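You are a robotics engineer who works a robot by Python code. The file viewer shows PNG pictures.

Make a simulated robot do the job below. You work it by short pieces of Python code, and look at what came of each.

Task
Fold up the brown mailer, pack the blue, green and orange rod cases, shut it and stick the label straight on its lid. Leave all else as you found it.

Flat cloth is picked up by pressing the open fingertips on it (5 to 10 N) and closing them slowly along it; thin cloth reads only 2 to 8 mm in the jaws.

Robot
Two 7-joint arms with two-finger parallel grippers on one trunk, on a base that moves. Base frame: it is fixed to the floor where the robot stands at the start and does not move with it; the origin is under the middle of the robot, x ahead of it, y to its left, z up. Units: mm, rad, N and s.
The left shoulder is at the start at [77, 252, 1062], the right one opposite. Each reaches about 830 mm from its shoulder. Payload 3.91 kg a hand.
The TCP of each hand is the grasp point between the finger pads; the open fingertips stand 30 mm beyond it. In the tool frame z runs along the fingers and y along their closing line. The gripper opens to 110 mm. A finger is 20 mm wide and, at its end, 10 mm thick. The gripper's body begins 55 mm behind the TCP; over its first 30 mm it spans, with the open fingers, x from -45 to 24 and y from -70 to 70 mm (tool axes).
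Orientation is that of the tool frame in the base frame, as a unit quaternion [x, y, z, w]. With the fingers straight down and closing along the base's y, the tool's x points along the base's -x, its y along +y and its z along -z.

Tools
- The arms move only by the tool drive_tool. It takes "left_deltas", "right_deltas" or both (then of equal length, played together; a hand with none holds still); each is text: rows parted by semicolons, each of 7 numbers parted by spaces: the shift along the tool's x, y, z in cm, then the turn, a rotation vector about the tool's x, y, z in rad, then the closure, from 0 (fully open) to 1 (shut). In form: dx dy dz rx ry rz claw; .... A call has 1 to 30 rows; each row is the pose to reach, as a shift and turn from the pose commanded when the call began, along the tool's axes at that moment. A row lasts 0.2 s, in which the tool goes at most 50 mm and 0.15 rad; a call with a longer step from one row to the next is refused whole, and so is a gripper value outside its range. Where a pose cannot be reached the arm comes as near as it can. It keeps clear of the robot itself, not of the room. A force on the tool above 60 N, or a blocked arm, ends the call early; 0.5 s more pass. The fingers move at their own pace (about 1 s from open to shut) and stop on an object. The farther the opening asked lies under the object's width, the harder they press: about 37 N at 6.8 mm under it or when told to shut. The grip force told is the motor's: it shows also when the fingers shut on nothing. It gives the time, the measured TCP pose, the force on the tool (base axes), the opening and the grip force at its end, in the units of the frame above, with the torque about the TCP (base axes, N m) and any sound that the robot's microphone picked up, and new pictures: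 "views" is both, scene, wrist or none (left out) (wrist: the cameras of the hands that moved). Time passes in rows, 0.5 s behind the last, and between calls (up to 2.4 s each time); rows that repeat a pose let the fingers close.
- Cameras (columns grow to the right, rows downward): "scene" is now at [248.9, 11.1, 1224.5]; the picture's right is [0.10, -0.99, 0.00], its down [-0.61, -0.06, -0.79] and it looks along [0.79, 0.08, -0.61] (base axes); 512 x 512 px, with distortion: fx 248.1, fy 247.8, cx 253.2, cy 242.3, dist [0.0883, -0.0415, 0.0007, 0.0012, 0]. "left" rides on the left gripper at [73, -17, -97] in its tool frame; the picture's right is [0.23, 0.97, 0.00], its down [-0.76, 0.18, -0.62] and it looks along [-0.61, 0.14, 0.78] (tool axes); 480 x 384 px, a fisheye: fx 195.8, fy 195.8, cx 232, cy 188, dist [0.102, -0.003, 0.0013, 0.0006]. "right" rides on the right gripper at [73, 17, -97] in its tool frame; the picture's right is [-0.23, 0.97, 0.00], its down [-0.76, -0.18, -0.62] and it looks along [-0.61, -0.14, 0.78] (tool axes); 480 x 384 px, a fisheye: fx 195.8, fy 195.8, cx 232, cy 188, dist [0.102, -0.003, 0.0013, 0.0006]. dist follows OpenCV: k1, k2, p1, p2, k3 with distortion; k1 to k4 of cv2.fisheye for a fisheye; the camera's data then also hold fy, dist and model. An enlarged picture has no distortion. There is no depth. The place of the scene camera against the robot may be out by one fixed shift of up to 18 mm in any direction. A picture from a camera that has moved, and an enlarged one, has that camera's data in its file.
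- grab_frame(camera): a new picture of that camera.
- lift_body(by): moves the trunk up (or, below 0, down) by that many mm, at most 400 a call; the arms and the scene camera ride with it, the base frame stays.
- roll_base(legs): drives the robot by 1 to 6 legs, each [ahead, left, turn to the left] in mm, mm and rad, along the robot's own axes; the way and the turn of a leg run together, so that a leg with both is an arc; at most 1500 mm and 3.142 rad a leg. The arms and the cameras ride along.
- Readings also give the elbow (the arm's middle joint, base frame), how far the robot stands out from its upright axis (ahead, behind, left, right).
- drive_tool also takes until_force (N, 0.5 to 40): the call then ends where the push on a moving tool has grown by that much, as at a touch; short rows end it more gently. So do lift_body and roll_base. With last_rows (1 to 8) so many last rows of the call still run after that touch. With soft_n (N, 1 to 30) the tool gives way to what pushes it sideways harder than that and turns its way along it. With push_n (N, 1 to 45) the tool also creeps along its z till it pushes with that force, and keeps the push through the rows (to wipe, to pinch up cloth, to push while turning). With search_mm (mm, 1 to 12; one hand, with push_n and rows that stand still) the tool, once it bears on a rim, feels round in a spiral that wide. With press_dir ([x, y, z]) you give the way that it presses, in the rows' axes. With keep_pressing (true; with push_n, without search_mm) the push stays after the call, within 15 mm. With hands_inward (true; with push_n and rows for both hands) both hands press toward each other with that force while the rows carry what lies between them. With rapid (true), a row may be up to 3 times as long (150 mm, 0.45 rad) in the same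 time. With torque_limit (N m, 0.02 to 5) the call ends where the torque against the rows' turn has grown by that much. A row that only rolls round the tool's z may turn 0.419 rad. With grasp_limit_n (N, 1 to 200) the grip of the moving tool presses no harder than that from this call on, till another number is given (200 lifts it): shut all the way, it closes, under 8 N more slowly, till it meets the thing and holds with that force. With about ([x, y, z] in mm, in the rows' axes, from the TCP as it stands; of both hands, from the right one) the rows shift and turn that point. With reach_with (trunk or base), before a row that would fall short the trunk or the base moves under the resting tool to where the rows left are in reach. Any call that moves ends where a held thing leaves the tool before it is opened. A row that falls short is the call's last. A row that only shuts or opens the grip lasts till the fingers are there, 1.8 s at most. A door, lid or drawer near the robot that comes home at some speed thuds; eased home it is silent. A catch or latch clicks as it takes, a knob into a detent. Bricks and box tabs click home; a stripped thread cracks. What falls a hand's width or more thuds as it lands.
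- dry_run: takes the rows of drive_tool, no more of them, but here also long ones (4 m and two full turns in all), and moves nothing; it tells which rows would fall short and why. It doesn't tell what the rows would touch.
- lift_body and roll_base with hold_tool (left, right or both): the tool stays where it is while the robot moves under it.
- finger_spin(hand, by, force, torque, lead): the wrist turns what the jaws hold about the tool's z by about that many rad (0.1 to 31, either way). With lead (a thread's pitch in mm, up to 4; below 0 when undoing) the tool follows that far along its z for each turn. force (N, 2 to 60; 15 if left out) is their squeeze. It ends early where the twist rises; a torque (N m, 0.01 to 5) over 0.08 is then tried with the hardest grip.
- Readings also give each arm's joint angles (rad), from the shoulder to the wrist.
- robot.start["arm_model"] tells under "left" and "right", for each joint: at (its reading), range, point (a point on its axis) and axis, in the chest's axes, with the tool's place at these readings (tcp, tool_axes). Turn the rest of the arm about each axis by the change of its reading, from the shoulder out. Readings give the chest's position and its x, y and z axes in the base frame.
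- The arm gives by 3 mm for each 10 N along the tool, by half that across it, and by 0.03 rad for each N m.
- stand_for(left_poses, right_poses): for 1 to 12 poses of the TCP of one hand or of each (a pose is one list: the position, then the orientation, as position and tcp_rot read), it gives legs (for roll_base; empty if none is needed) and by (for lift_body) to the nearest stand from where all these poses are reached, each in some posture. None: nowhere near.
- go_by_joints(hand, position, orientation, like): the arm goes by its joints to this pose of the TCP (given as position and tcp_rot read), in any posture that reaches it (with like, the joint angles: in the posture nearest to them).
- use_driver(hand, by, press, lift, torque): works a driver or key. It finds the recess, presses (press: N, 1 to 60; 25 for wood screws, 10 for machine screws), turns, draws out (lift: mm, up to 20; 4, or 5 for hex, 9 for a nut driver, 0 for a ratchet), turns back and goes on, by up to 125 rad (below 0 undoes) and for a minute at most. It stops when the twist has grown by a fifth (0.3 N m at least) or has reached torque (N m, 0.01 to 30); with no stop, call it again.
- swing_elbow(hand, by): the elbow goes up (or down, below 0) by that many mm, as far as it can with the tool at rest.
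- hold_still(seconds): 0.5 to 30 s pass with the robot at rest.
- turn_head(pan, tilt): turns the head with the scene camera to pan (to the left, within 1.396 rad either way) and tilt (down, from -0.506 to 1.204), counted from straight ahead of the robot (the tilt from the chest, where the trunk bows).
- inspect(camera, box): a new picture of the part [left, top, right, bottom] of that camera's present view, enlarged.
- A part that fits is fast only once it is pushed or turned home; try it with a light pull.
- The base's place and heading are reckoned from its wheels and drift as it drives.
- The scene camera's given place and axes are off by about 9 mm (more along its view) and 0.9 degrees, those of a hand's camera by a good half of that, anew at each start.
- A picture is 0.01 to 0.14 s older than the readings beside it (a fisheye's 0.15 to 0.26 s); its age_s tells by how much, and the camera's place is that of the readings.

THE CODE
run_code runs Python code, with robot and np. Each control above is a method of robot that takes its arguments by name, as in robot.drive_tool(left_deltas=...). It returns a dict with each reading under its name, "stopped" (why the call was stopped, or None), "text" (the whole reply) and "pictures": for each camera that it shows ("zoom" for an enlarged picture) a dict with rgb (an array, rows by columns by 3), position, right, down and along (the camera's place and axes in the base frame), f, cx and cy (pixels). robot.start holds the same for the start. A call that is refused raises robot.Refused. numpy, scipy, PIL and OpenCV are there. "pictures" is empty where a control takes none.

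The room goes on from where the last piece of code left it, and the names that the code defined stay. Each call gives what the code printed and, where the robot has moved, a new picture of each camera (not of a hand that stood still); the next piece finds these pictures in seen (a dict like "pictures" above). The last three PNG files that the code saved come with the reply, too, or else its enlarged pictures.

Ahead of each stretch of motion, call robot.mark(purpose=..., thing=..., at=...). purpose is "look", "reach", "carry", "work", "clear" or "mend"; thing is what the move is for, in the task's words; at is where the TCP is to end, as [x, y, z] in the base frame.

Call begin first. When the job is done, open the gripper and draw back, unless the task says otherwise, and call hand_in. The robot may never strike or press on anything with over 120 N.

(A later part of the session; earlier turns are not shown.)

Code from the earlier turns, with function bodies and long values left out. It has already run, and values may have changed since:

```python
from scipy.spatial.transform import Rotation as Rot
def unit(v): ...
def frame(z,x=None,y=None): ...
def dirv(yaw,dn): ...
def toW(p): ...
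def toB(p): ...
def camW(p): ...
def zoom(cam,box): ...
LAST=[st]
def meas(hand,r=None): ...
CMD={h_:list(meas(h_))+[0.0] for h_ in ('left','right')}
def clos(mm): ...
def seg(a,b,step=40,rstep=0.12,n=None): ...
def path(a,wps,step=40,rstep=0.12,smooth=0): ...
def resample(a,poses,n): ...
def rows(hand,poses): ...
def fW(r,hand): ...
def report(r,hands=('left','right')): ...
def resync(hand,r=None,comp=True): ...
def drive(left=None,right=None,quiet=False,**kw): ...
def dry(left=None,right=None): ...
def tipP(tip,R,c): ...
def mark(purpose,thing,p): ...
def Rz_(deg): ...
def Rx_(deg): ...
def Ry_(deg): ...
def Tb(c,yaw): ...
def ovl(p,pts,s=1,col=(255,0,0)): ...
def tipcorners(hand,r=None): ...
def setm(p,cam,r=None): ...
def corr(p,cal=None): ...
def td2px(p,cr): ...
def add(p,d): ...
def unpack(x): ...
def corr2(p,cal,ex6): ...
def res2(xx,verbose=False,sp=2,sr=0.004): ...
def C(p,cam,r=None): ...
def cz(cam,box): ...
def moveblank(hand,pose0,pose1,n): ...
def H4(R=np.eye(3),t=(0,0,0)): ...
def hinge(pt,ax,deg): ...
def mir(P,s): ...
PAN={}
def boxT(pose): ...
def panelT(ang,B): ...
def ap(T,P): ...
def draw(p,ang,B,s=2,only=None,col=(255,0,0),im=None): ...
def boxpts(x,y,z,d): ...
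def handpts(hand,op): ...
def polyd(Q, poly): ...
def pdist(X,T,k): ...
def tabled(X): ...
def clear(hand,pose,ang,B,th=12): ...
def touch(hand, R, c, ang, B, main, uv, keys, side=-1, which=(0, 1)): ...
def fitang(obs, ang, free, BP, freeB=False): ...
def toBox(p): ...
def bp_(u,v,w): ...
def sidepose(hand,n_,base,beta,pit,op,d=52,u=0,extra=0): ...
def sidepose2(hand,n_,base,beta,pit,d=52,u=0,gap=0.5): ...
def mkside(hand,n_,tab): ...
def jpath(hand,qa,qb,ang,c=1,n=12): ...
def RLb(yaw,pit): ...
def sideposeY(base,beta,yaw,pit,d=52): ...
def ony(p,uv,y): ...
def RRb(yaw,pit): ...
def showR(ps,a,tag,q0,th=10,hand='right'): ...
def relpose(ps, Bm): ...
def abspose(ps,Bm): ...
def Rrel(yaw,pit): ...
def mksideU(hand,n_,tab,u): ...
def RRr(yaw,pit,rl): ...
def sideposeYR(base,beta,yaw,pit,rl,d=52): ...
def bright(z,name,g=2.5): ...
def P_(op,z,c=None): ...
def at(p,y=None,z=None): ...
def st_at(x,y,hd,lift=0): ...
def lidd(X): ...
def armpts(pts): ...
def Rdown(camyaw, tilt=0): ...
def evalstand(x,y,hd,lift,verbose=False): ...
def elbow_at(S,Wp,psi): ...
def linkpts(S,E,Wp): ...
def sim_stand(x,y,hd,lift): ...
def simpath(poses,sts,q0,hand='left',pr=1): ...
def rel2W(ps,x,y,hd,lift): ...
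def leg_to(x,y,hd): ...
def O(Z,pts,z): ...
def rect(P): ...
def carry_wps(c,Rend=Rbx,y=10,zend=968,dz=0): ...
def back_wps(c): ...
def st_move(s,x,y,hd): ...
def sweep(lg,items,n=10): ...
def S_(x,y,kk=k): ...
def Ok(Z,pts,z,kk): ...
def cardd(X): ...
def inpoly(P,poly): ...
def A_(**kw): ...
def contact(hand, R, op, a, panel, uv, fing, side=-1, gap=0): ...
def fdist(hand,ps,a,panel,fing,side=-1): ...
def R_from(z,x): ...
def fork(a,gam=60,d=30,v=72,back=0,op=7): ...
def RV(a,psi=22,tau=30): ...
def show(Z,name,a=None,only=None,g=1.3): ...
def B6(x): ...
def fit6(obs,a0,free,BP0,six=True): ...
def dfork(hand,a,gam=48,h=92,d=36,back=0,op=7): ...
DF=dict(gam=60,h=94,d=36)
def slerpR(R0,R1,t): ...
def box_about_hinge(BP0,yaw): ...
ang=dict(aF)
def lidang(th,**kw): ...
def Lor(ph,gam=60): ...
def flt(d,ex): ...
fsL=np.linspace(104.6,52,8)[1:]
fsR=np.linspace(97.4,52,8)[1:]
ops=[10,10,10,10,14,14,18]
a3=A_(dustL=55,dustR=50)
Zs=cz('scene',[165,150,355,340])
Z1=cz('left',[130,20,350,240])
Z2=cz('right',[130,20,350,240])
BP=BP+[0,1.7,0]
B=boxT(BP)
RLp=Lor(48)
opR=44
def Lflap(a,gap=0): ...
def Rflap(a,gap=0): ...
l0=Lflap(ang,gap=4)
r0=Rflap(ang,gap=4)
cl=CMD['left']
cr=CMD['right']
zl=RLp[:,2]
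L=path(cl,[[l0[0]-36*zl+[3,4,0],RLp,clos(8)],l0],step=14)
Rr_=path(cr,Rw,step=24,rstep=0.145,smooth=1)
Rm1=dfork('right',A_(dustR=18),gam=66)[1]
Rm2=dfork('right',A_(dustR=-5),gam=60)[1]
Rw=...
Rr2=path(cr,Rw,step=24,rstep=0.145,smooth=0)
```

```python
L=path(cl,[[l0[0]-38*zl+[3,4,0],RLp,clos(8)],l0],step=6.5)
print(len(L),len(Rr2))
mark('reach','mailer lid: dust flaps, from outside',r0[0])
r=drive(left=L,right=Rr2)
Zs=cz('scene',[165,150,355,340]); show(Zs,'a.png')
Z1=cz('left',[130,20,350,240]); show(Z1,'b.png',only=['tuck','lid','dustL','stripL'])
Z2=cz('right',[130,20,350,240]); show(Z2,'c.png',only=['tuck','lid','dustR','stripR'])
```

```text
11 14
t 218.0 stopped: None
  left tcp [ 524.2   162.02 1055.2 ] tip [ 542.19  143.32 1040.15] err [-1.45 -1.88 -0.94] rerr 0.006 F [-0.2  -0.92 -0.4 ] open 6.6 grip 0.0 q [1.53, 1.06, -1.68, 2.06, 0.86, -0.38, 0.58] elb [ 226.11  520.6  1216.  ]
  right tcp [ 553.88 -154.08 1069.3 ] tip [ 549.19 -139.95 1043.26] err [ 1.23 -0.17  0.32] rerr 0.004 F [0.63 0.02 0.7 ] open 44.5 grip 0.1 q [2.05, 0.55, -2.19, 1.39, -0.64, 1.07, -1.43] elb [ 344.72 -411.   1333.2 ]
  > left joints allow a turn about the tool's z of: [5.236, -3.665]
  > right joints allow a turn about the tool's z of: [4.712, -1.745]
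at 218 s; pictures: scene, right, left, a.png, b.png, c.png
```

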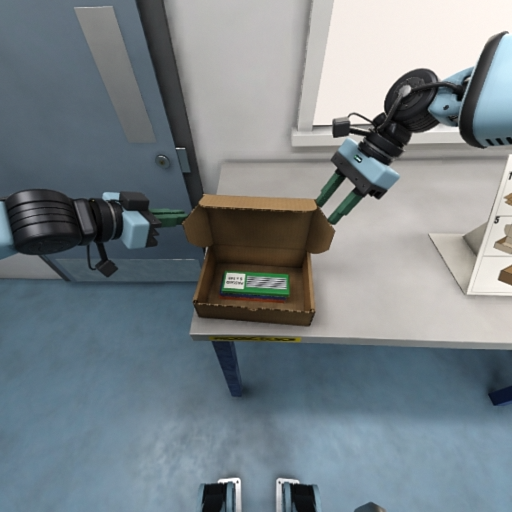

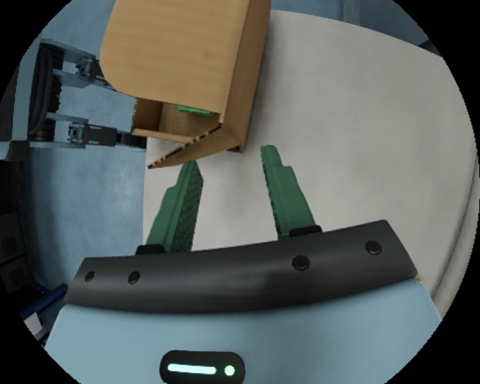

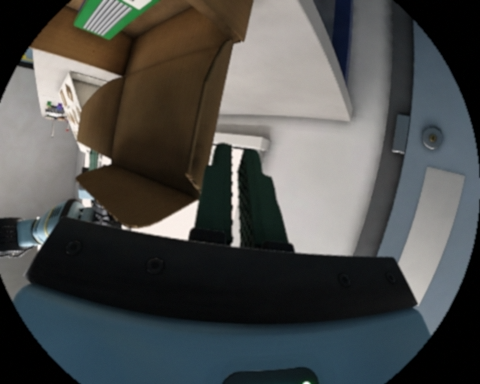

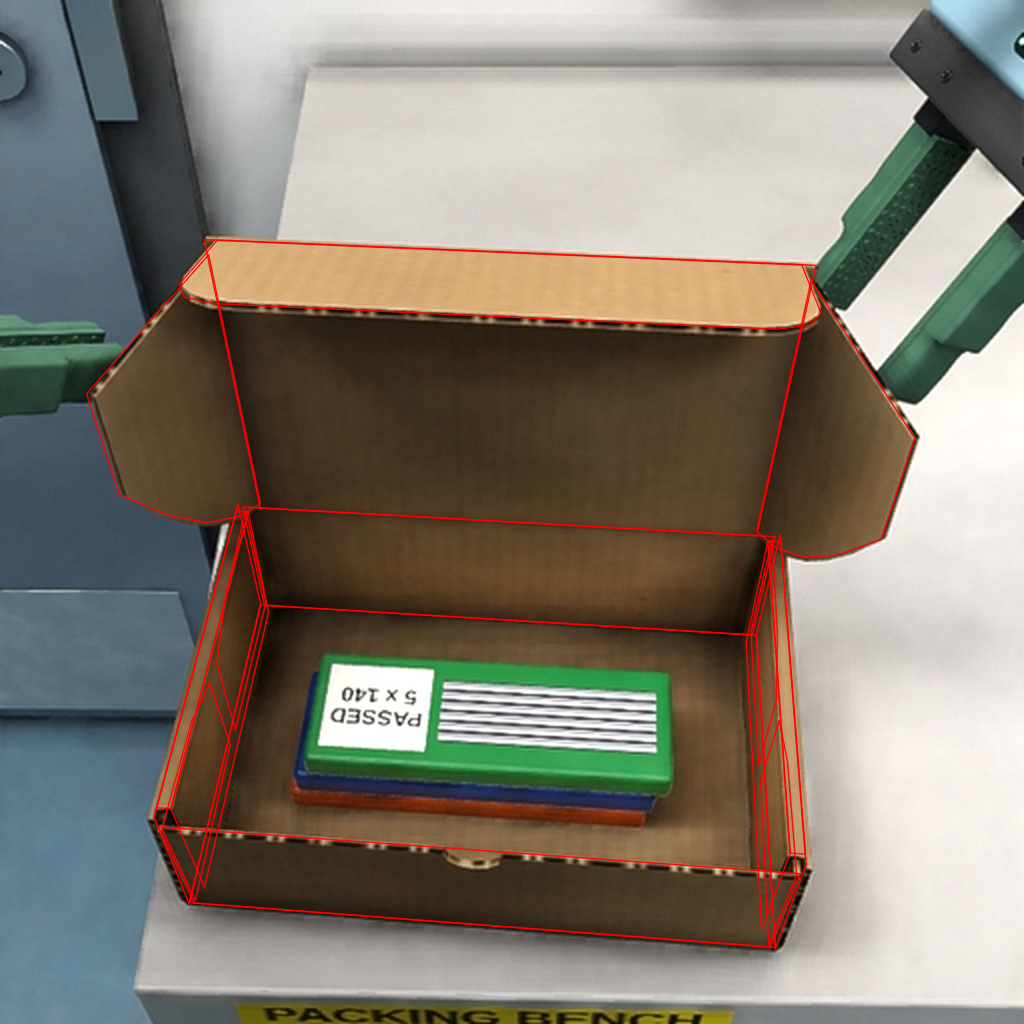

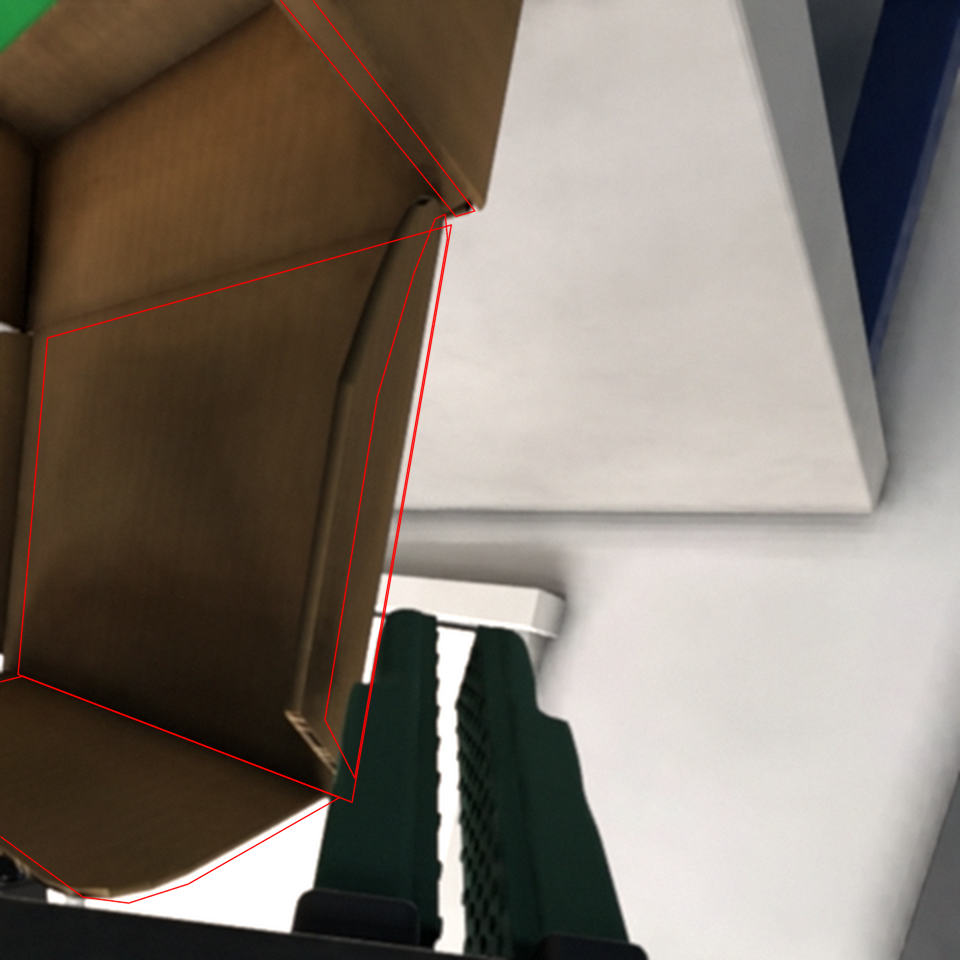

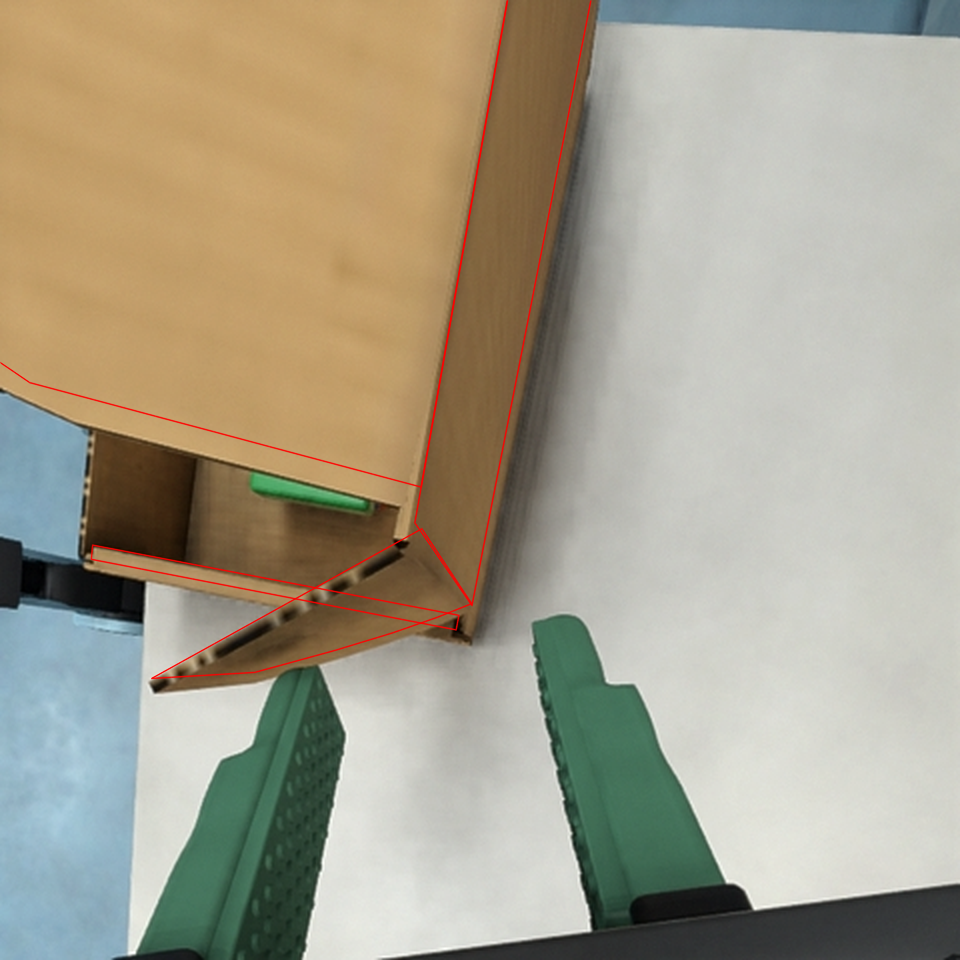

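```python
BP=BP+[-0.5,-1.7,0]; B=boxT(BP)
fs=np.linspace(57,98,7)
L=[Lflap(A_(dustL=f,lid=-0.5)) for f in fs]; Rr_=[Rflap(A_(dustR=f,lid=-0.5)) for f in fs]
mark('work','mailer lid: dust flaps',Rr_[-1][0])
r=drive(left=L,right=Rr_)
a3=A_(dustL=98,dustR=98,lid=-0.5)
Zs=cz('scene',[165,150,355,340]); show(Zs,'a.png',a3)
Z1=cz('left',[110,20,330,240]); show(Z1,'b.png',a3,only=['tuck','lid','dustL','stripL'])
Z2=cz('right',[130,50,320,240]); show(Z2,'c.png',a3,only=['tuck','lid','dustR','stripR'])
```

```text
t 219.9 stopped: None
  left tcp [ 503.74  131.38 1056.  ] tip [ 521.79  112.8  1040.86] err [-0.34  0.34 -0.77] rerr 0.001 F [-0.    1.17 -1.2 ] open 6.1 grip 0.1 q [1.44, 1.02, -1.58, 2.15, 0.69, -0.51, 0.74] elb [ 234.63  512.1  1198.6 ]
  right tcp [ 540.61 -127.84 1070.5 ] tip [ 535.41 -113.72 1044.55] err [ 0.16 -0.15  1.4 ] rerr 0.005 F [-0.01 -3.2  -1.3 ] open 44.9 grip 0.4 q [2.05, 0.52, -2.18, 1.44, -0.64, 1.04, -1.36] elb [ 347.82 -400.19 1337.3 ]
  > left joints allow a turn about the tool's z of: [5.236, -3.491]
  > right joints allow a turn about the tool's z of: [4.538, -1.745]
at 220 s; pictures: scene, right, left, a.png, b.png, c.png
```

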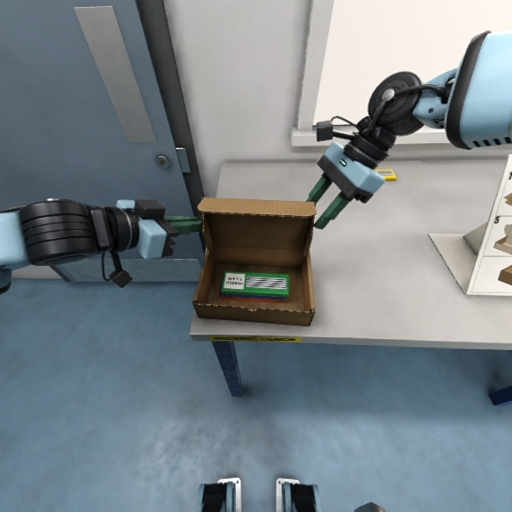

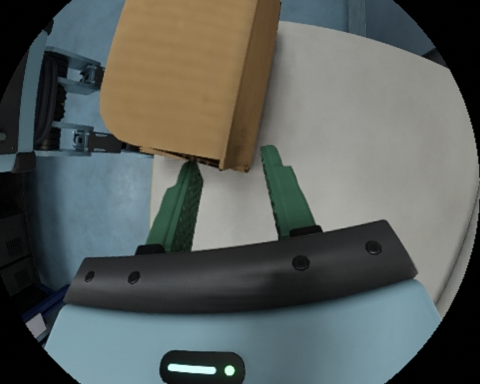

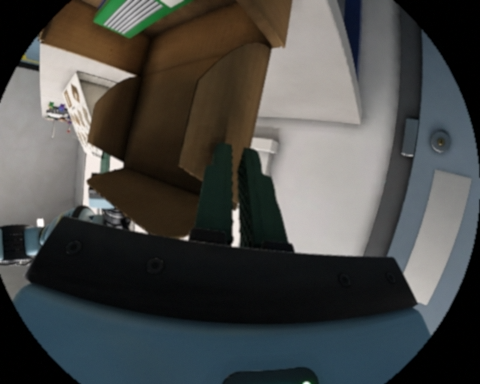

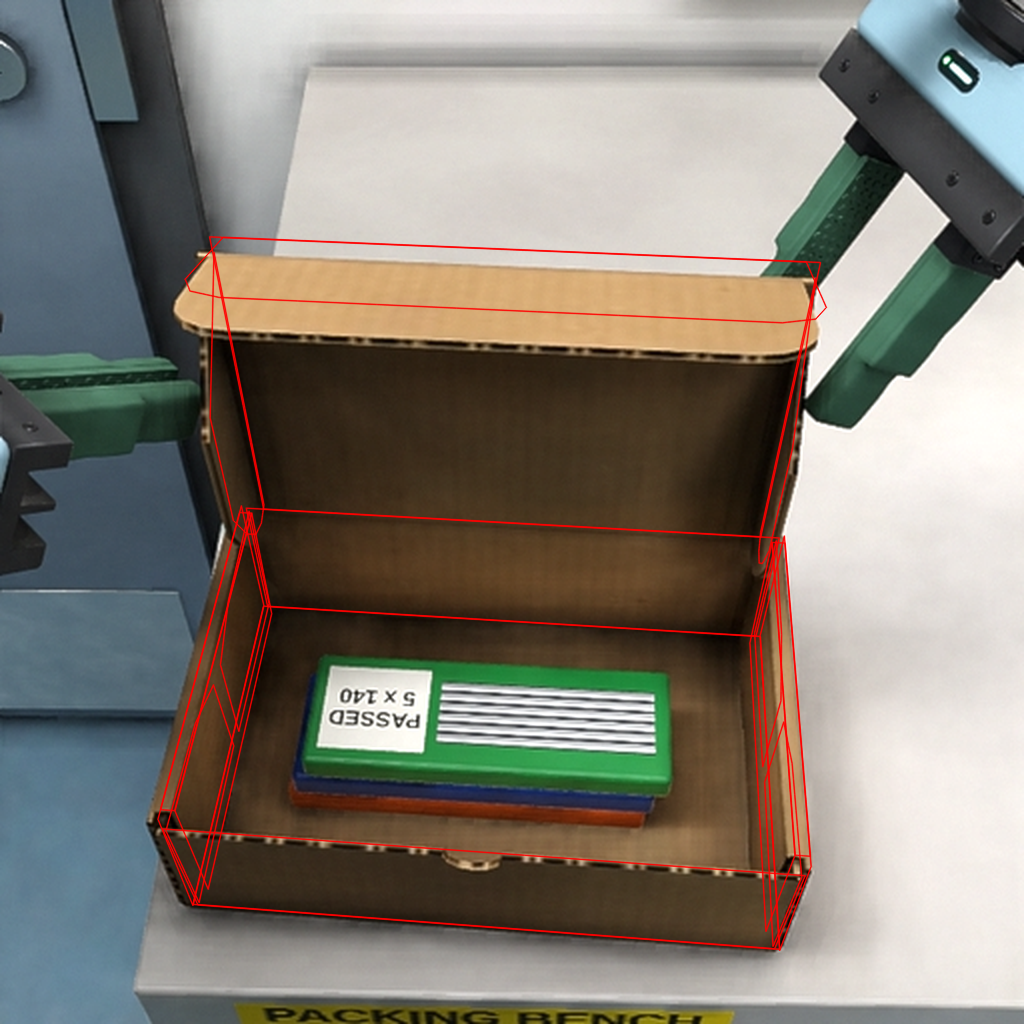

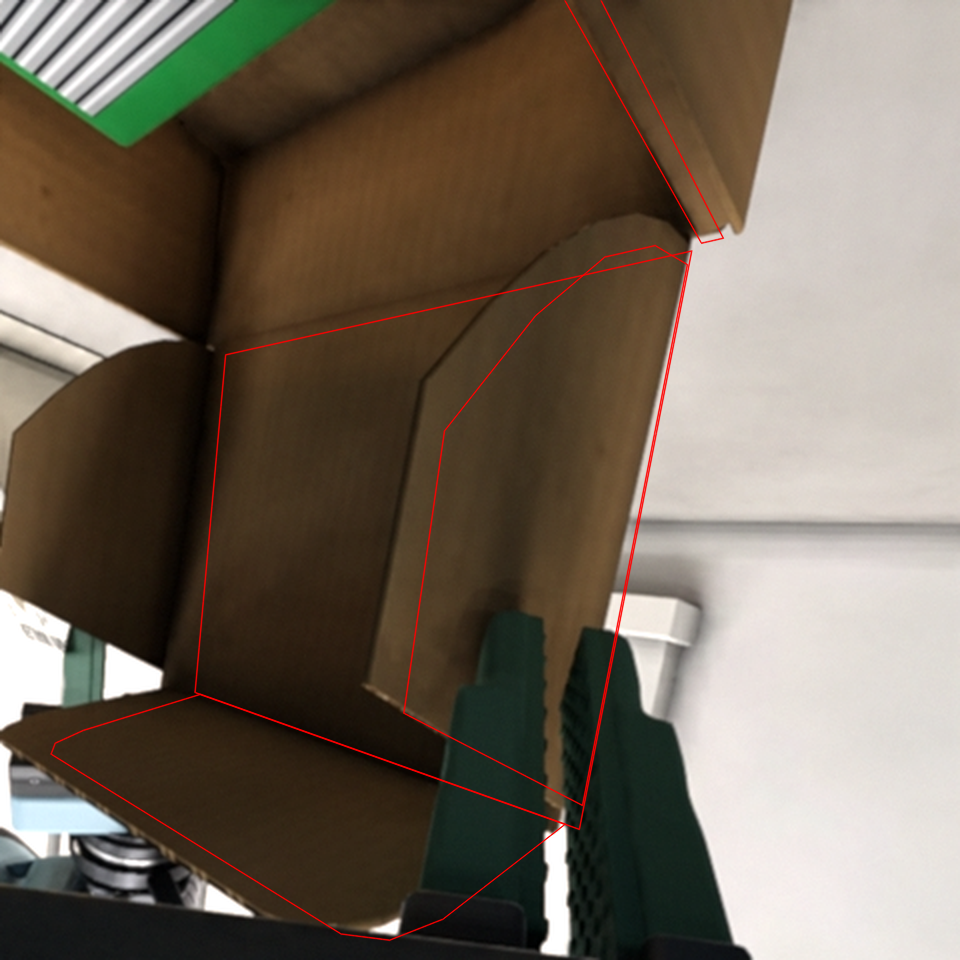

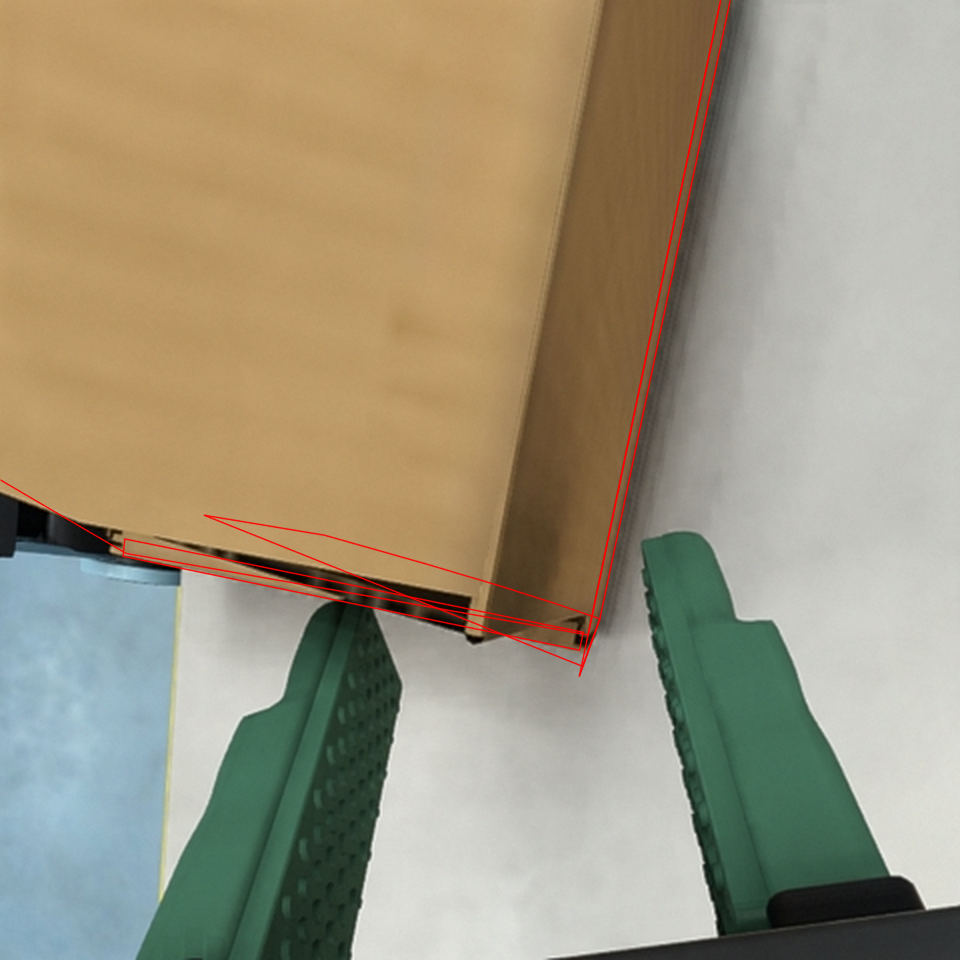

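```python
Zs=cz('scene',[185,185,335,335]); bright(Zs,'a.png',1.8)
```

```text
at 220 s; pictures: a.png
```

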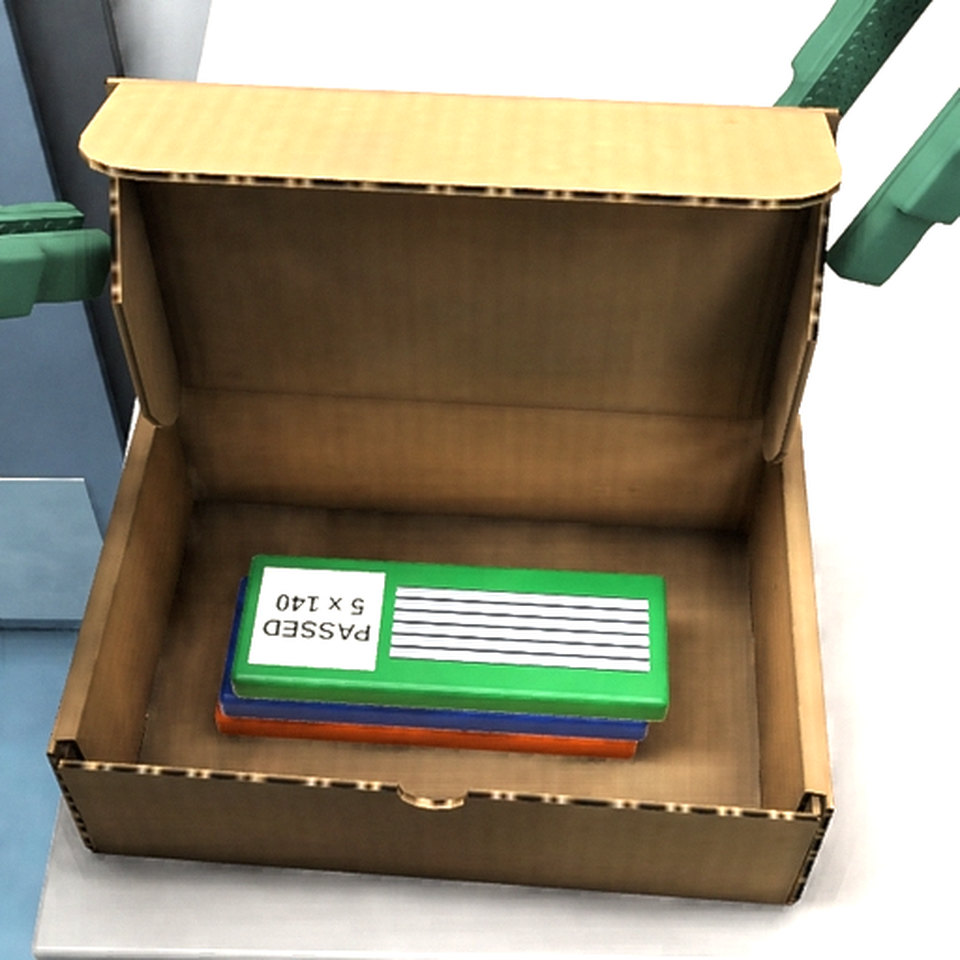

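```python
obs=[(Zs,'floor',(-79,122.5),S_(88,851)),(Zs,'floor',(-79,-122.5),S_(797,904)),
     (Zs,'front',(-150.5,119),S_(60,762)),(Zs,'front',(-150.5,-119),S_(820,817)),
     (Zs,'lid',(302,-111),S_(838,112)),(Zs,'lid',(302,111),S_(106,80)),
     (Zs,'floor',(75,114,1.5),S_(195,501)),(Zs,'floor',(75,-114,1.5),S_(750,533)),
     (Zs,'dustR',(272,-175),S_(814,338)),(Zs,'dustR',(217,-175),S_(791,425)),(Zs,'dustL',(272,175),S_(116,301)),(Zs,'dustL',(217,175),S_(141,394)),
     (Zs,'tuck',(369,-90),S_(786,205)),(Zs,'tuck',(369,90),S_(122,174))]
a6,B6_,x6=fit6(obs,A_(dustL=98,dustR=98,lid=5),['lid','dustR','dustL','tuck'],BP,six=False)
for hd,kf,fi in(('left','dustL',2),('right','dustR',1),('right','lid',0)):
    m=meas(hd); Bs=B; B=B6_; print(hd,kf,fdist(hd,[m[0],m[1],CMD[hd][2]],a6,kf,fi)); B=Bs
```

```text
{'lid': 3.0, 'dustR': 94.7, 'dustL': 98.7, 'tuck': 70.7} [476.46  -1.08  -3.44] res [ 1.4  1.4 -1.2  0.9 -0.5 -0.7 -0.1 -1.6  0.4 -1.9  0.4 -0.9 -0.5 -0.5  0.1 -0.1  1.1 -0.4 -2.  12.7 -1.1 -0.3  1.7  9.6  2.3 -0.1 -1.6  0.3]
left dustL [267.5 150.    0.7]
right dustR [ 267.5 -141.2   -1.1]
right lid [264.8 -92.6 -10. ]
at 220 s; pictures: none, as the robot has not moved
```

```python
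BP=x6.copy(); B=boxT(BP); ang.update(lid=4,tuck=70.5,dustL=98,dustR=97)
def hingeW(): return np.array(ap(panelT(ang,B)['back'],[151,0,0])).reshape(3)
def rotlid(ps,deg,rotR=True,ref=None):
    H_=hingeW(); Rr=Rot.from_rotvec(-B[:3,1]*np.radians(deg)).as_matrix()
    if rotR: return [H_+Rr@(ps[0]-H_),Rr@ps[1],ps[2]]
    t_=ps[0]+ps[1]@ref; return [H_+Rr@(t_-H_)-ps[1]@ref,ps[1],ps[2]]
print(hingeW(), rotlid([hingeW()+[0,0,100],np.eye(3),0],90)[0]-hingeW())
cr=CMD['right']; cl=CMD['left']
rs=[cr[0]-3.0*cr[1][:,1]+1.5*B[:3,1],cr[1],clos(38)]
ref=np.array([0,-8.,30]) if cl[1][:,1]@B[:3,1]>0 else np.array([0,8.,30])
ds=np.linspace(0,53,9)
Rr_=[rotlid(rs,d_) for d_ in ds]; L=[rotlid(cl,d_,False,ref) for d_ in ds]
a7=lidang(33); print(clear('right',Rr_[-1],a7,B,th=12),clear('left',L[-1],a7,B,th=12)); dry(left=L,right=Rr_)
```

```text
[554.34  -5.76 935.  ] [-99.82   5.99   0.  ]
{'f+:lid': 6, 'f+:dustR': 11, 'f-:dustR': -1} {'f+:dustL': 6, 'f-:dustL': -1}
DRY: every row is in reach
at 220 s; pictures: scene
```

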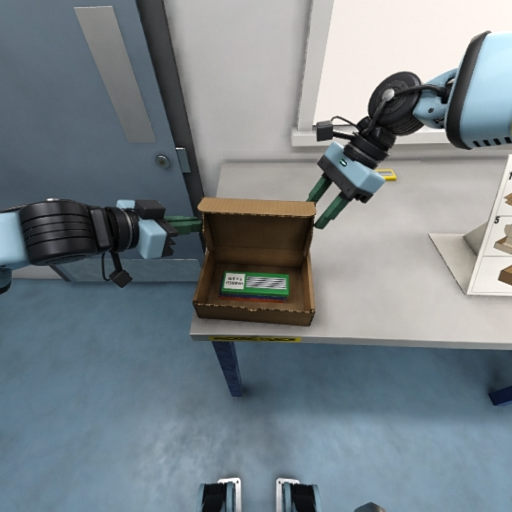

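```python
rs=[cr[0]-4.5*cr[1][:,1]+1.5*B[:3,1],cr[1],clos(35)]
Rr_=[rotlid(rs,d_) for d_ in ds]
mark('work','mailer lid',Rr_[-1][0])
r=drive(left=L,right=Rr_,until_force=8)
a7=lidang(33,dustL=97,dustR=97)
Zs=cz('scene',[180,195,340,355]); show(Zs,'a.png',a7,only=['lid','tuck','front'],g=1.5)
Z1=cz('left',[110,20,330,240]); show(Z1,'b.png',a7,only=['tuck','lid','dustL','stripL'],g=1.5)
Z2=cz('right',[110,30,340,260]); show(Z2,'c.png',a7,only=['tuck','lid','dustR','stripR'])
```

```text
t 225.5 stopped: None
  left tcp [433.5  134.02 977.9 ] tip [451.55 115.42 962.78] err [-3.25 -1.06 -0.79] rerr 0.002 F [-0.91  0.73 -0.1 ] open 6.8 grip 0.1 q [1.09, 1.08, -1.52, 2.26, 0.23, -0.51, 0.94] elb [ 190.84  521.6  1145.4 ]
  right tcp [ 432.17 -119.95 1008.9 ] tip [ 450.17 -106.87  988.78] err [-1.4   1.5   1.73] rerr 0.011 F [ 0.2  -1.42  3.4 ] open 35.2 grip 2.1 q [1.76, 0.84, -2.08, 2.37, -2.8, 0.9, -0.06] elb [ 298.12 -487.33 1246.2 ]
  > left joints allow a turn about the tool's z of: [5.061, -3.665]
  > right joints allow a turn about the tool's z of: [4.712, -3.142]
at 226 s; pictures: scene, right, left, a.png, b.png, c.png
```

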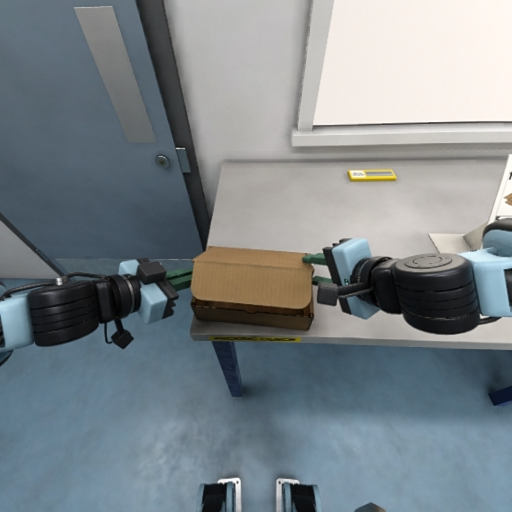

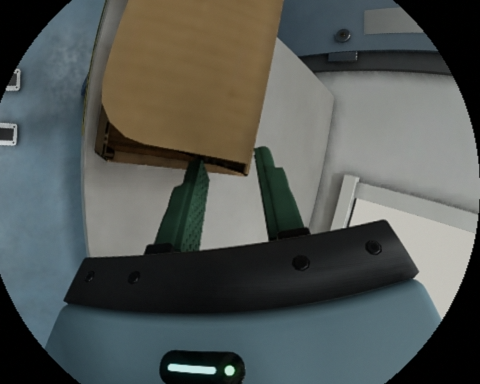

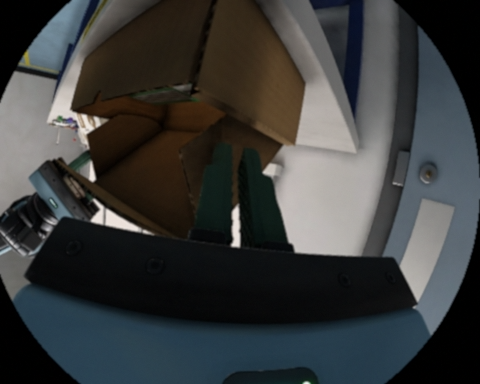

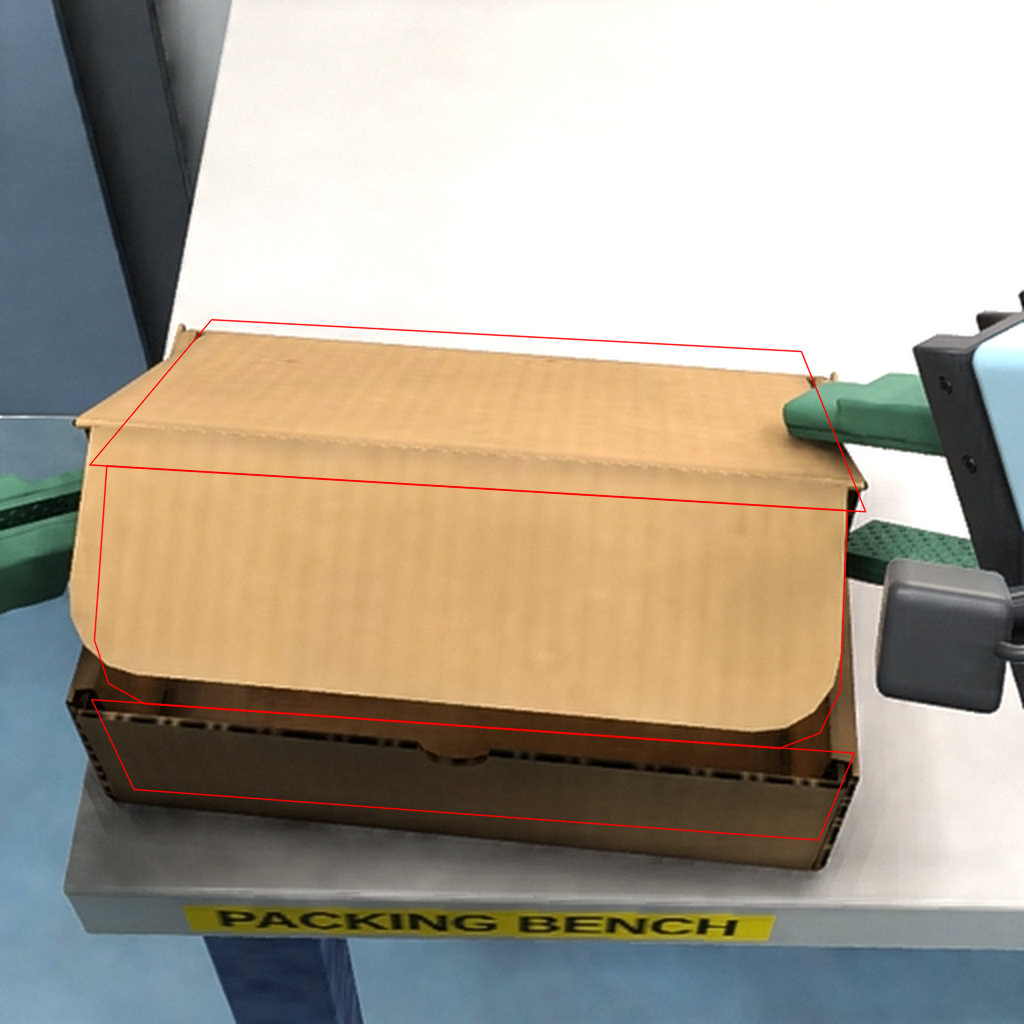

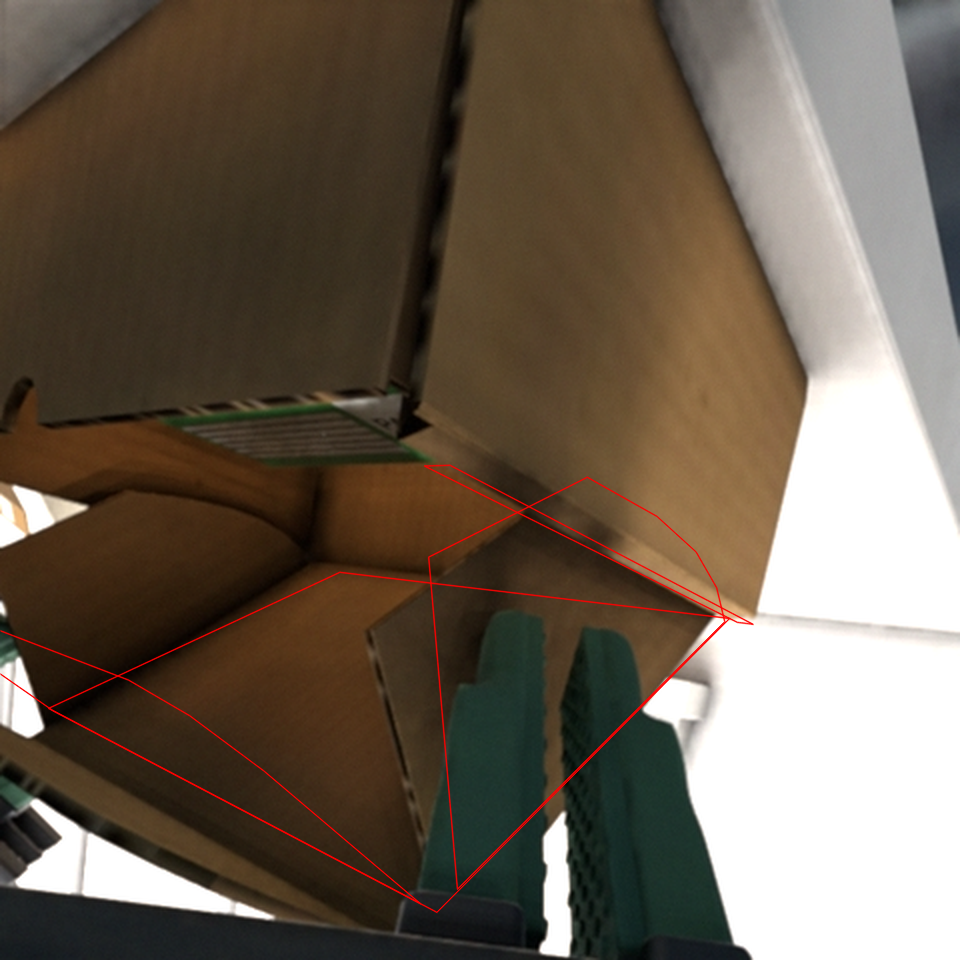

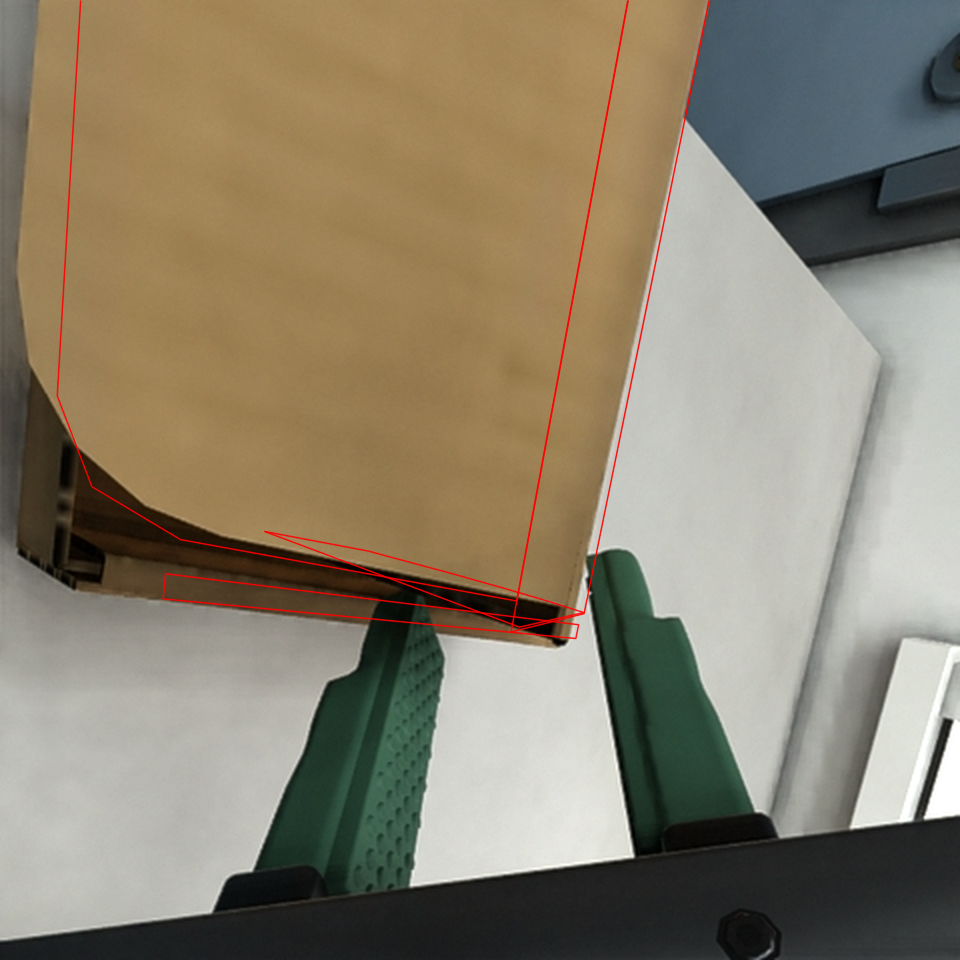

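```python
obs=[(Zs,'floor',(-79,122.5),S_(110,799,2)),(Zs,'floor',(-79,-122.5),S_(822,871,2)),
     (Zs,'front',(-150.5,119),S_(77,712,2)),(Zs,'front',(-150.5,-119),S_(849,785,2)),
     (Zs,'lid',(302,-111),S_(864,485,2)),(Zs,'lid',(302,111),S_(77,423,2)),
     (Zs,'back',(151,111),S_(203,332,2)),(Zs,'back',(151,-111),S_(812,380,2)),
     (Zs,'tuck',(369,-90),S_(782,733,2)),(Zs,'tuck',(369,90),S_(130,674,2)),
     (Z1,'dustL',(272,175),S_(369,631,2)),(Z1,'front',(-150.5,119),S_(400,388,2)),(Z1,'floor',(79,122.5),S_(806,378,2)),(Z1,'lid',(302,-111),S_(45,727,2)),
     (Z2,'lid',(302,-111),S_(560,642,2)),(Z2,'tuck',(369,-90),S_(29,363,2)),(Z2,'tuck',(352,-106),S_(146,508,2)),(Z2,'floor',(-79,-122.5),S_(17,551,2))]
a6,B6_,x6=fit6(obs,lidang(41,dustL=97,dustR=97),['lid','dustL','tuck','front','back'],BP,six=False)
print('theta',180-a6['back']-a6['lid'])
BP=x6.copy(); B=boxT(BP); ang=dict(a6)
for hd,kf,fi in(('left','dustL',2),('right','dustR',1),('right','lid',0)):
    m=meas(hd); print(hd,kf,fdist(hd,[m[0],m[1],CMD[hd][2]],ang,kf,fi))
for hd in('left','right'):
    m=meas(hd); print(hd,clear(hd,[m[0],m[1],CMD[hd][2]],ang,B,th=30))
for c_ in [(-79,122),(-79,-122)]: print(c_,ap(B,[c_[0],c_[1],0]))
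```

```text
{'lid': 48.9, 'dustL': 106.7, 'tuck': 71.9, 'front': 86.3, 'back': 92.1} [470.27  -0.7   -4.99] res [  2.3   0.1   0.7   0.    1.8  -0.5  -0.3   0.2   2.5   4.3   0.9   3.1   4.9   0.   -2.2  -1.5  -2.3   2.2  -3.1   0.8   0.1   0.6  -2.7  14.5  -0.    7.4
  -3.9   6.   -0.1  -1.8   0.5 -10.6  17.6   7.9  -0.1  -1.2]
theta 39.00796484035772
left dustL [257.8 151.   -2.6]
right dustR [ 255.9 -142.4    0.3]
right lid [257.2 -93.   -0.7]
left {'f+:lid': 30, 'f+:efL': 21, 'f+:dustL': 10, 'f+:sideL': 16, 'f+:stripL': 16, 'f+:inL': 17, 'f-:tuck': 23, 'f-:efL': 21, 'f-:dustL': 1, 'f-:sideL': 17, 'f-:stripL': 16, 'f-:inL': 16}
right {'f+:lid': -1, 'f+:tuck': 12, 'f+:dustR': 5, 'f-:lid': 26, 'f-:tuck': 25, 'f-:dustR': -1}
(-79, 122) [402.17 127.7  861.5 ]
(-79, -122) [ 380.97 -115.38  861.5 ]
at 226 s; pictures: none, as the robot has not moved
```

```python
ang['dustL']=90; ang['dustR']=92; ang['back']=91; ang['lid']=50; ang['tuck']=72
def sdist(hand,p,R,op,a,panel,fing):
    T=panelT(a,B)[panel]; F=handpts(hand,op)[fing]; Q=((p+F@R.T)-T[:3,3])@T[:3,:3]; m=inpoly(Q,PAN[panel][3])
    i=np.argmin(-Q[m,2]); return -Q[m][i,2]-1.5,Q[m][i]
def RC(al): 
    al=np.radians(al); return R_from(B[:3,:3]@[np.cos(al),0,-np.sin(al)],B[:3,1])
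def vblock(a,al=58,op=52,v=10,g1=0,g2=0,pr=False):
    R=RC(al); T=panelT(a,B); rear=0 if R[:,1]@B[:3,0]>0 else 1
    p=np.array(ap(T['lid'],[302,v,0])).reshape(3)+R[:,2]*0
    n1=-T['lid'][:3,2]; n2=-T['tuck'][:3,2]
    for _ in range(4):
        s1,q1=sdist('left',p,R,op,a,'lid',rear); s2,q2=sdist('left',p,R,op,a,'tuck',1-rear)
        p=p+np.linalg.solve(np.array([n1,n2,B[:3,1]]),[g1-s1,g2-s2,0])
    if pr: print('lid at',(302-q1[0]).round(),'tuck at',(q2[0]-302).round(),'tip',toBox(np.array(ap(T['tuck'],[369,0,0])).reshape(3)).round(1))
    return [p,R,clos(op)]
for al,op in((58,52),(64,52),(52,52)):
  for th,ft in((36,104),(31,110),(26,107),(22,104),(18,101)):
    a=lidang(th,tuck=ft); print(al,th,ft,end=' '); ps=vblock(a,al,op,pr=True); print('      ',ps[0].round(),flt(clear('left',ps,a,B,th=14),['lid','tuck']))
print(toBox(np.array(ap(panelT(ang,B)['front'],[-150.5,0,0])).reshape(3)))
```

```text
58 36 104 lid at 30.0 tuck at 48.0 tip [-71.    0.  100.1]
       [ 412.   14. 1019.] {}
58 31 110 lid at 38.0 tuck at 47.0 tip [-66.    0.   85.5]
       [ 414.   14. 1006.] {}
58 26 107 lid at 39.0 tuck at 44.0 tip [-70.    0.   73.5]
       [410.  15. 997.] {}
58 22 104 lid at 39.0 tuck at 41.0 tip [-73.1   0.   63.7]
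       [406.  15. 990.] {'f-:front': 10}
58 18 101 lid at 39.0 tuck at 39.0 tip [-75.6   0.   53.6]
       [404.  15. 983.] {'f-:front': 3}
64 36 104 lid at 34.0 tuck at 45.0 tip [-71.    0.  100.1]
       [ 417.   14. 1021.] {}
64 31 110 lid at 42.0 tuck at 44.0 tip [-66.    0.   85.5]
       [ 418.   14. 1008.] {}
64 26 107 lid at 43.0 tuck at 41.0 tip [-70.    0.   73.5]
       [414.  14. 999.] {}
64 22 104 lid at 43.0 tuck at 38.0 tip [-73.1   0.   63.7]
       [411.  15. 993.] {}
64 18 101 lid at 43.0 tuck at 35.0 tip [-75.6   0.   53.6]
       [408.  15. 985.] {'f-:front': 7}
52 36 104 lid at 25.0 tuck at 50.0 tip [-71.    0.  100.1]
       [ 407.   15. 1018.] {}
52 31 110 lid at 34.0 tuck at 50.0 tip [-66.    0.   85.5]
       [ 409.   15. 1004.] {}
52 26 107 lid at 35.0 tuck at 47.0 tip [-70.    0.   73.5]
       [405.  15. 995.] {}
52 22 104 lid at 35.0 tuck at 44.0 tip [-73.1   0.   63.7]
       [402.  15. 987.] {'f-:front': 7}
52 18 101 lid at 36.0 tuck at 42.0 tip [-75.6   0.   53.6]
       [399.  16. 980.] {'f-:front': -1}
[-82.23   0.    72.85]
at 226 s; pictures: none, as the robot has not moved
```

```python
AL=62
aV=lidang(33,tuck=108); v0=vblock(aV,AL,52); a33=lidang(33,tuck=72)
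zv=v0[1][:,2]; vpre=[v0[0]-44*zv,v0[1],clos(52)]
print(clear('left',vpre,a33,B,th=20))
cl=CMD['left']; cr=CMD['right']
Lw=[[cl[0]+[-8,28,16],slerpR(cl[1],v0[1],0.08),clos(14)],[np.array([400,128,1060.]),slerpR(cl[1],v0[1],0.5),clos(40)],[vpre[0]+[-3,25,10],slerpR(cl[1],v0[1],0.95),clos(52)],vpre]
L=path(cl,Lw,step=28,rstep=0.14,smooth=1)
re=rotlid([cr[0]-3.5*B[:3,1],cr[1],cr[2]],6)
Rr_=path(cr,[re],step=4)
print(len(L),len(Rr_))
def hh(l,r_):
    A1=np.vstack(handpts('left',110*(1-l[2])))[::3]@l[1].T+l[0]; A2=np.vstack(handpts('right',110*(1-r_[2])))[::3]@r_[1].T+r_[0]
    from scipy.spatial import cKDTree
    return cKDTree(A1).query(A2)[0].min().round()
for ps in L+[v0]: print(ps[0].round(),clear('left',ps,a33,B,th=12),hh(ps,re))
print(clear('right',re,a33,B,th=16))
o=simpath(L,LAST[0],LAST[0]['left_joint angles'],pr=2); dry(left=L+[v0],right=Rr_)
```

```text
{'f-:tuck': 16}
11 4
[433. 149. 987.] {'f-:dustL': 3} 204.0
[428. 157. 997.] {'f-:dustL': 9} 210.0
[ 422.  154. 1011.] {'f-:dustL': 7} 203.0
[ 414.  146. 1027.] {'f-:lid': 9, 'f-:tuck': 2, 'f-:dustL': 12} 192.0
[ 407.  137. 1044.] {} 182.0
[ 401.  125. 1056.] {} 171.0
[ 398.  106. 1060.] {} 155.0
[ 396.   84. 1060.] {} 131.0
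[ 395.   63. 1061.] {} 105.0
[ 394.   40. 1058.] {} 80.0
[ 396.   16. 1051.] {} 53.0
[ 417.   14. 1012.] {'f+:lid': 0, 'f-:tuck': -1} 46.0
{'f+:lid': -1, 'f+:tuck': 16, 'f+:dustR': 2, 'f-:dustR': 1}
0 [433. 149. 987.] [ 0.9   1.11 -1.26  2.28  0.47 -0.55  0.63] err 0 card 793 lid 190 elb [ 168.  529. 1134.]
2 [ 422.  154. 1011.] [ 0.86  1.1  -1.09  2.37  0.7  -0.77  0.34] err 0 card 797 lid 210 elb [ 165.  529. 1132.]
4 [ 407.  137. 1044.] [ 1.13  1.02 -1.22  2.45  0.8  -1.08  0.26] err 0 card 774 lid 227 elb [ 212.  514. 1154.]
6 [ 398.  106. 1060.] [ 1.54  0.85 -1.54  2.45  0.89 -1.27  0.32] err 0 card 731 lid 234 elb [ 282.  475. 1212.]
8 [ 395.   63. 1061.] [ 1.81  0.55 -1.76  2.36  1.   -1.38  0.35] err 0 card 668 lid 235 elb [ 342.  396. 1275.]
10 [ 396.   16. 1051.] [ 1.91  0.28 -1.86  2.21  1.1  -1.41  0.33] err 0 card 606 lid 226 elb [ 369.  313. 1308.]
DRY: every row is in reach
at 226 s; pictures: scene
```

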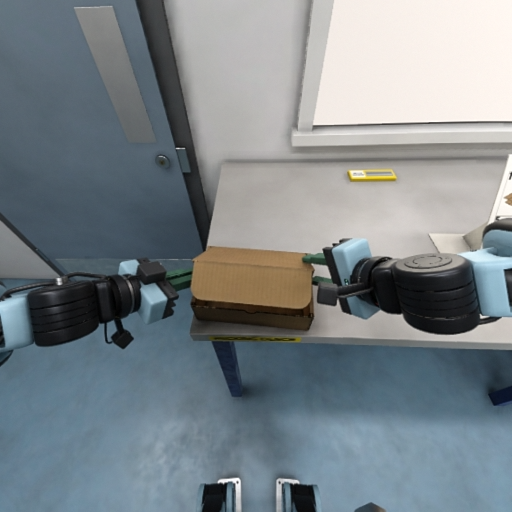

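```python
v0=vblock(aV,AL,52,v=14); vpre=[v0[0]-44*zv,v0[1],clos(52)]
Lw=[[cl[0]+[-8,34,14],slerpR(cl[1],v0[1],0.08),clos(14)],[np.array([405,158,1055.]),slerpR(cl[1],v0[1],0.45),clos(36)],[np.array([396,95,1070.]),slerpR(cl[1],v0[1],0.8),clos(52)],vpre]
L=path(cl,Lw,step=30,rstep=0.14,smooth=1); print(len(L),[clear('left',ps,a33,B,th=12) for ps in L])
mark('reach','mailer lid: tuck flap',v0[0])
r=drive(left=L,right=Rr_)
Z1=cz('left',[110,20,350,260]); show(Z1,'b.png',a33,only=['tuck','lid','front','stripR'],g=1.3)
Z2=cz('right',[70,30,320,280]); show(Z2,'c.png',a33,only=['tuck','lid','dustR','stripR','front'])
```

```text
13 [{'f-:dustL': 6}, {}, {}, {}, {}, {}, {}, {}, {}, {}, {}, {}, {}]
t 228.9 stopped: None
  left tcp [ 395.67   18.09 1049.8 ] tip [ 409.65   16.89 1023.29] err [-0.61 -1.71 -1.16] rerr 0.003 F [-0.5  -0.08  0.6 ] open 52.0 grip 0.1 q [1.83, 0.31, -1.79, 2.22, 1.06, -1.49, 0.29] elb [ 369.08  321.6  1284.6 ]
  right tcp [ 426.99 -123.85  996.9 ] tip [ 446.96 -111.3   978.36] err [0.68 0.47 0.82] rerr 0.007 F [ 0.44 -0.05  0.9 ] open 34.6 grip 0.9 q [0.91, 0.89, -1.25, 2.4, -2.87, 1.11, -0.61] elb [ 221.7  -499.29 1096.4 ]
  > left joints allow a turn about the tool's z of: [3.665, -3.142]
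  > right joints allow a turn about the tool's z of: [4.712, -2.269]
at 229 s; pictures: scene, right, left, b.png, c.png
```

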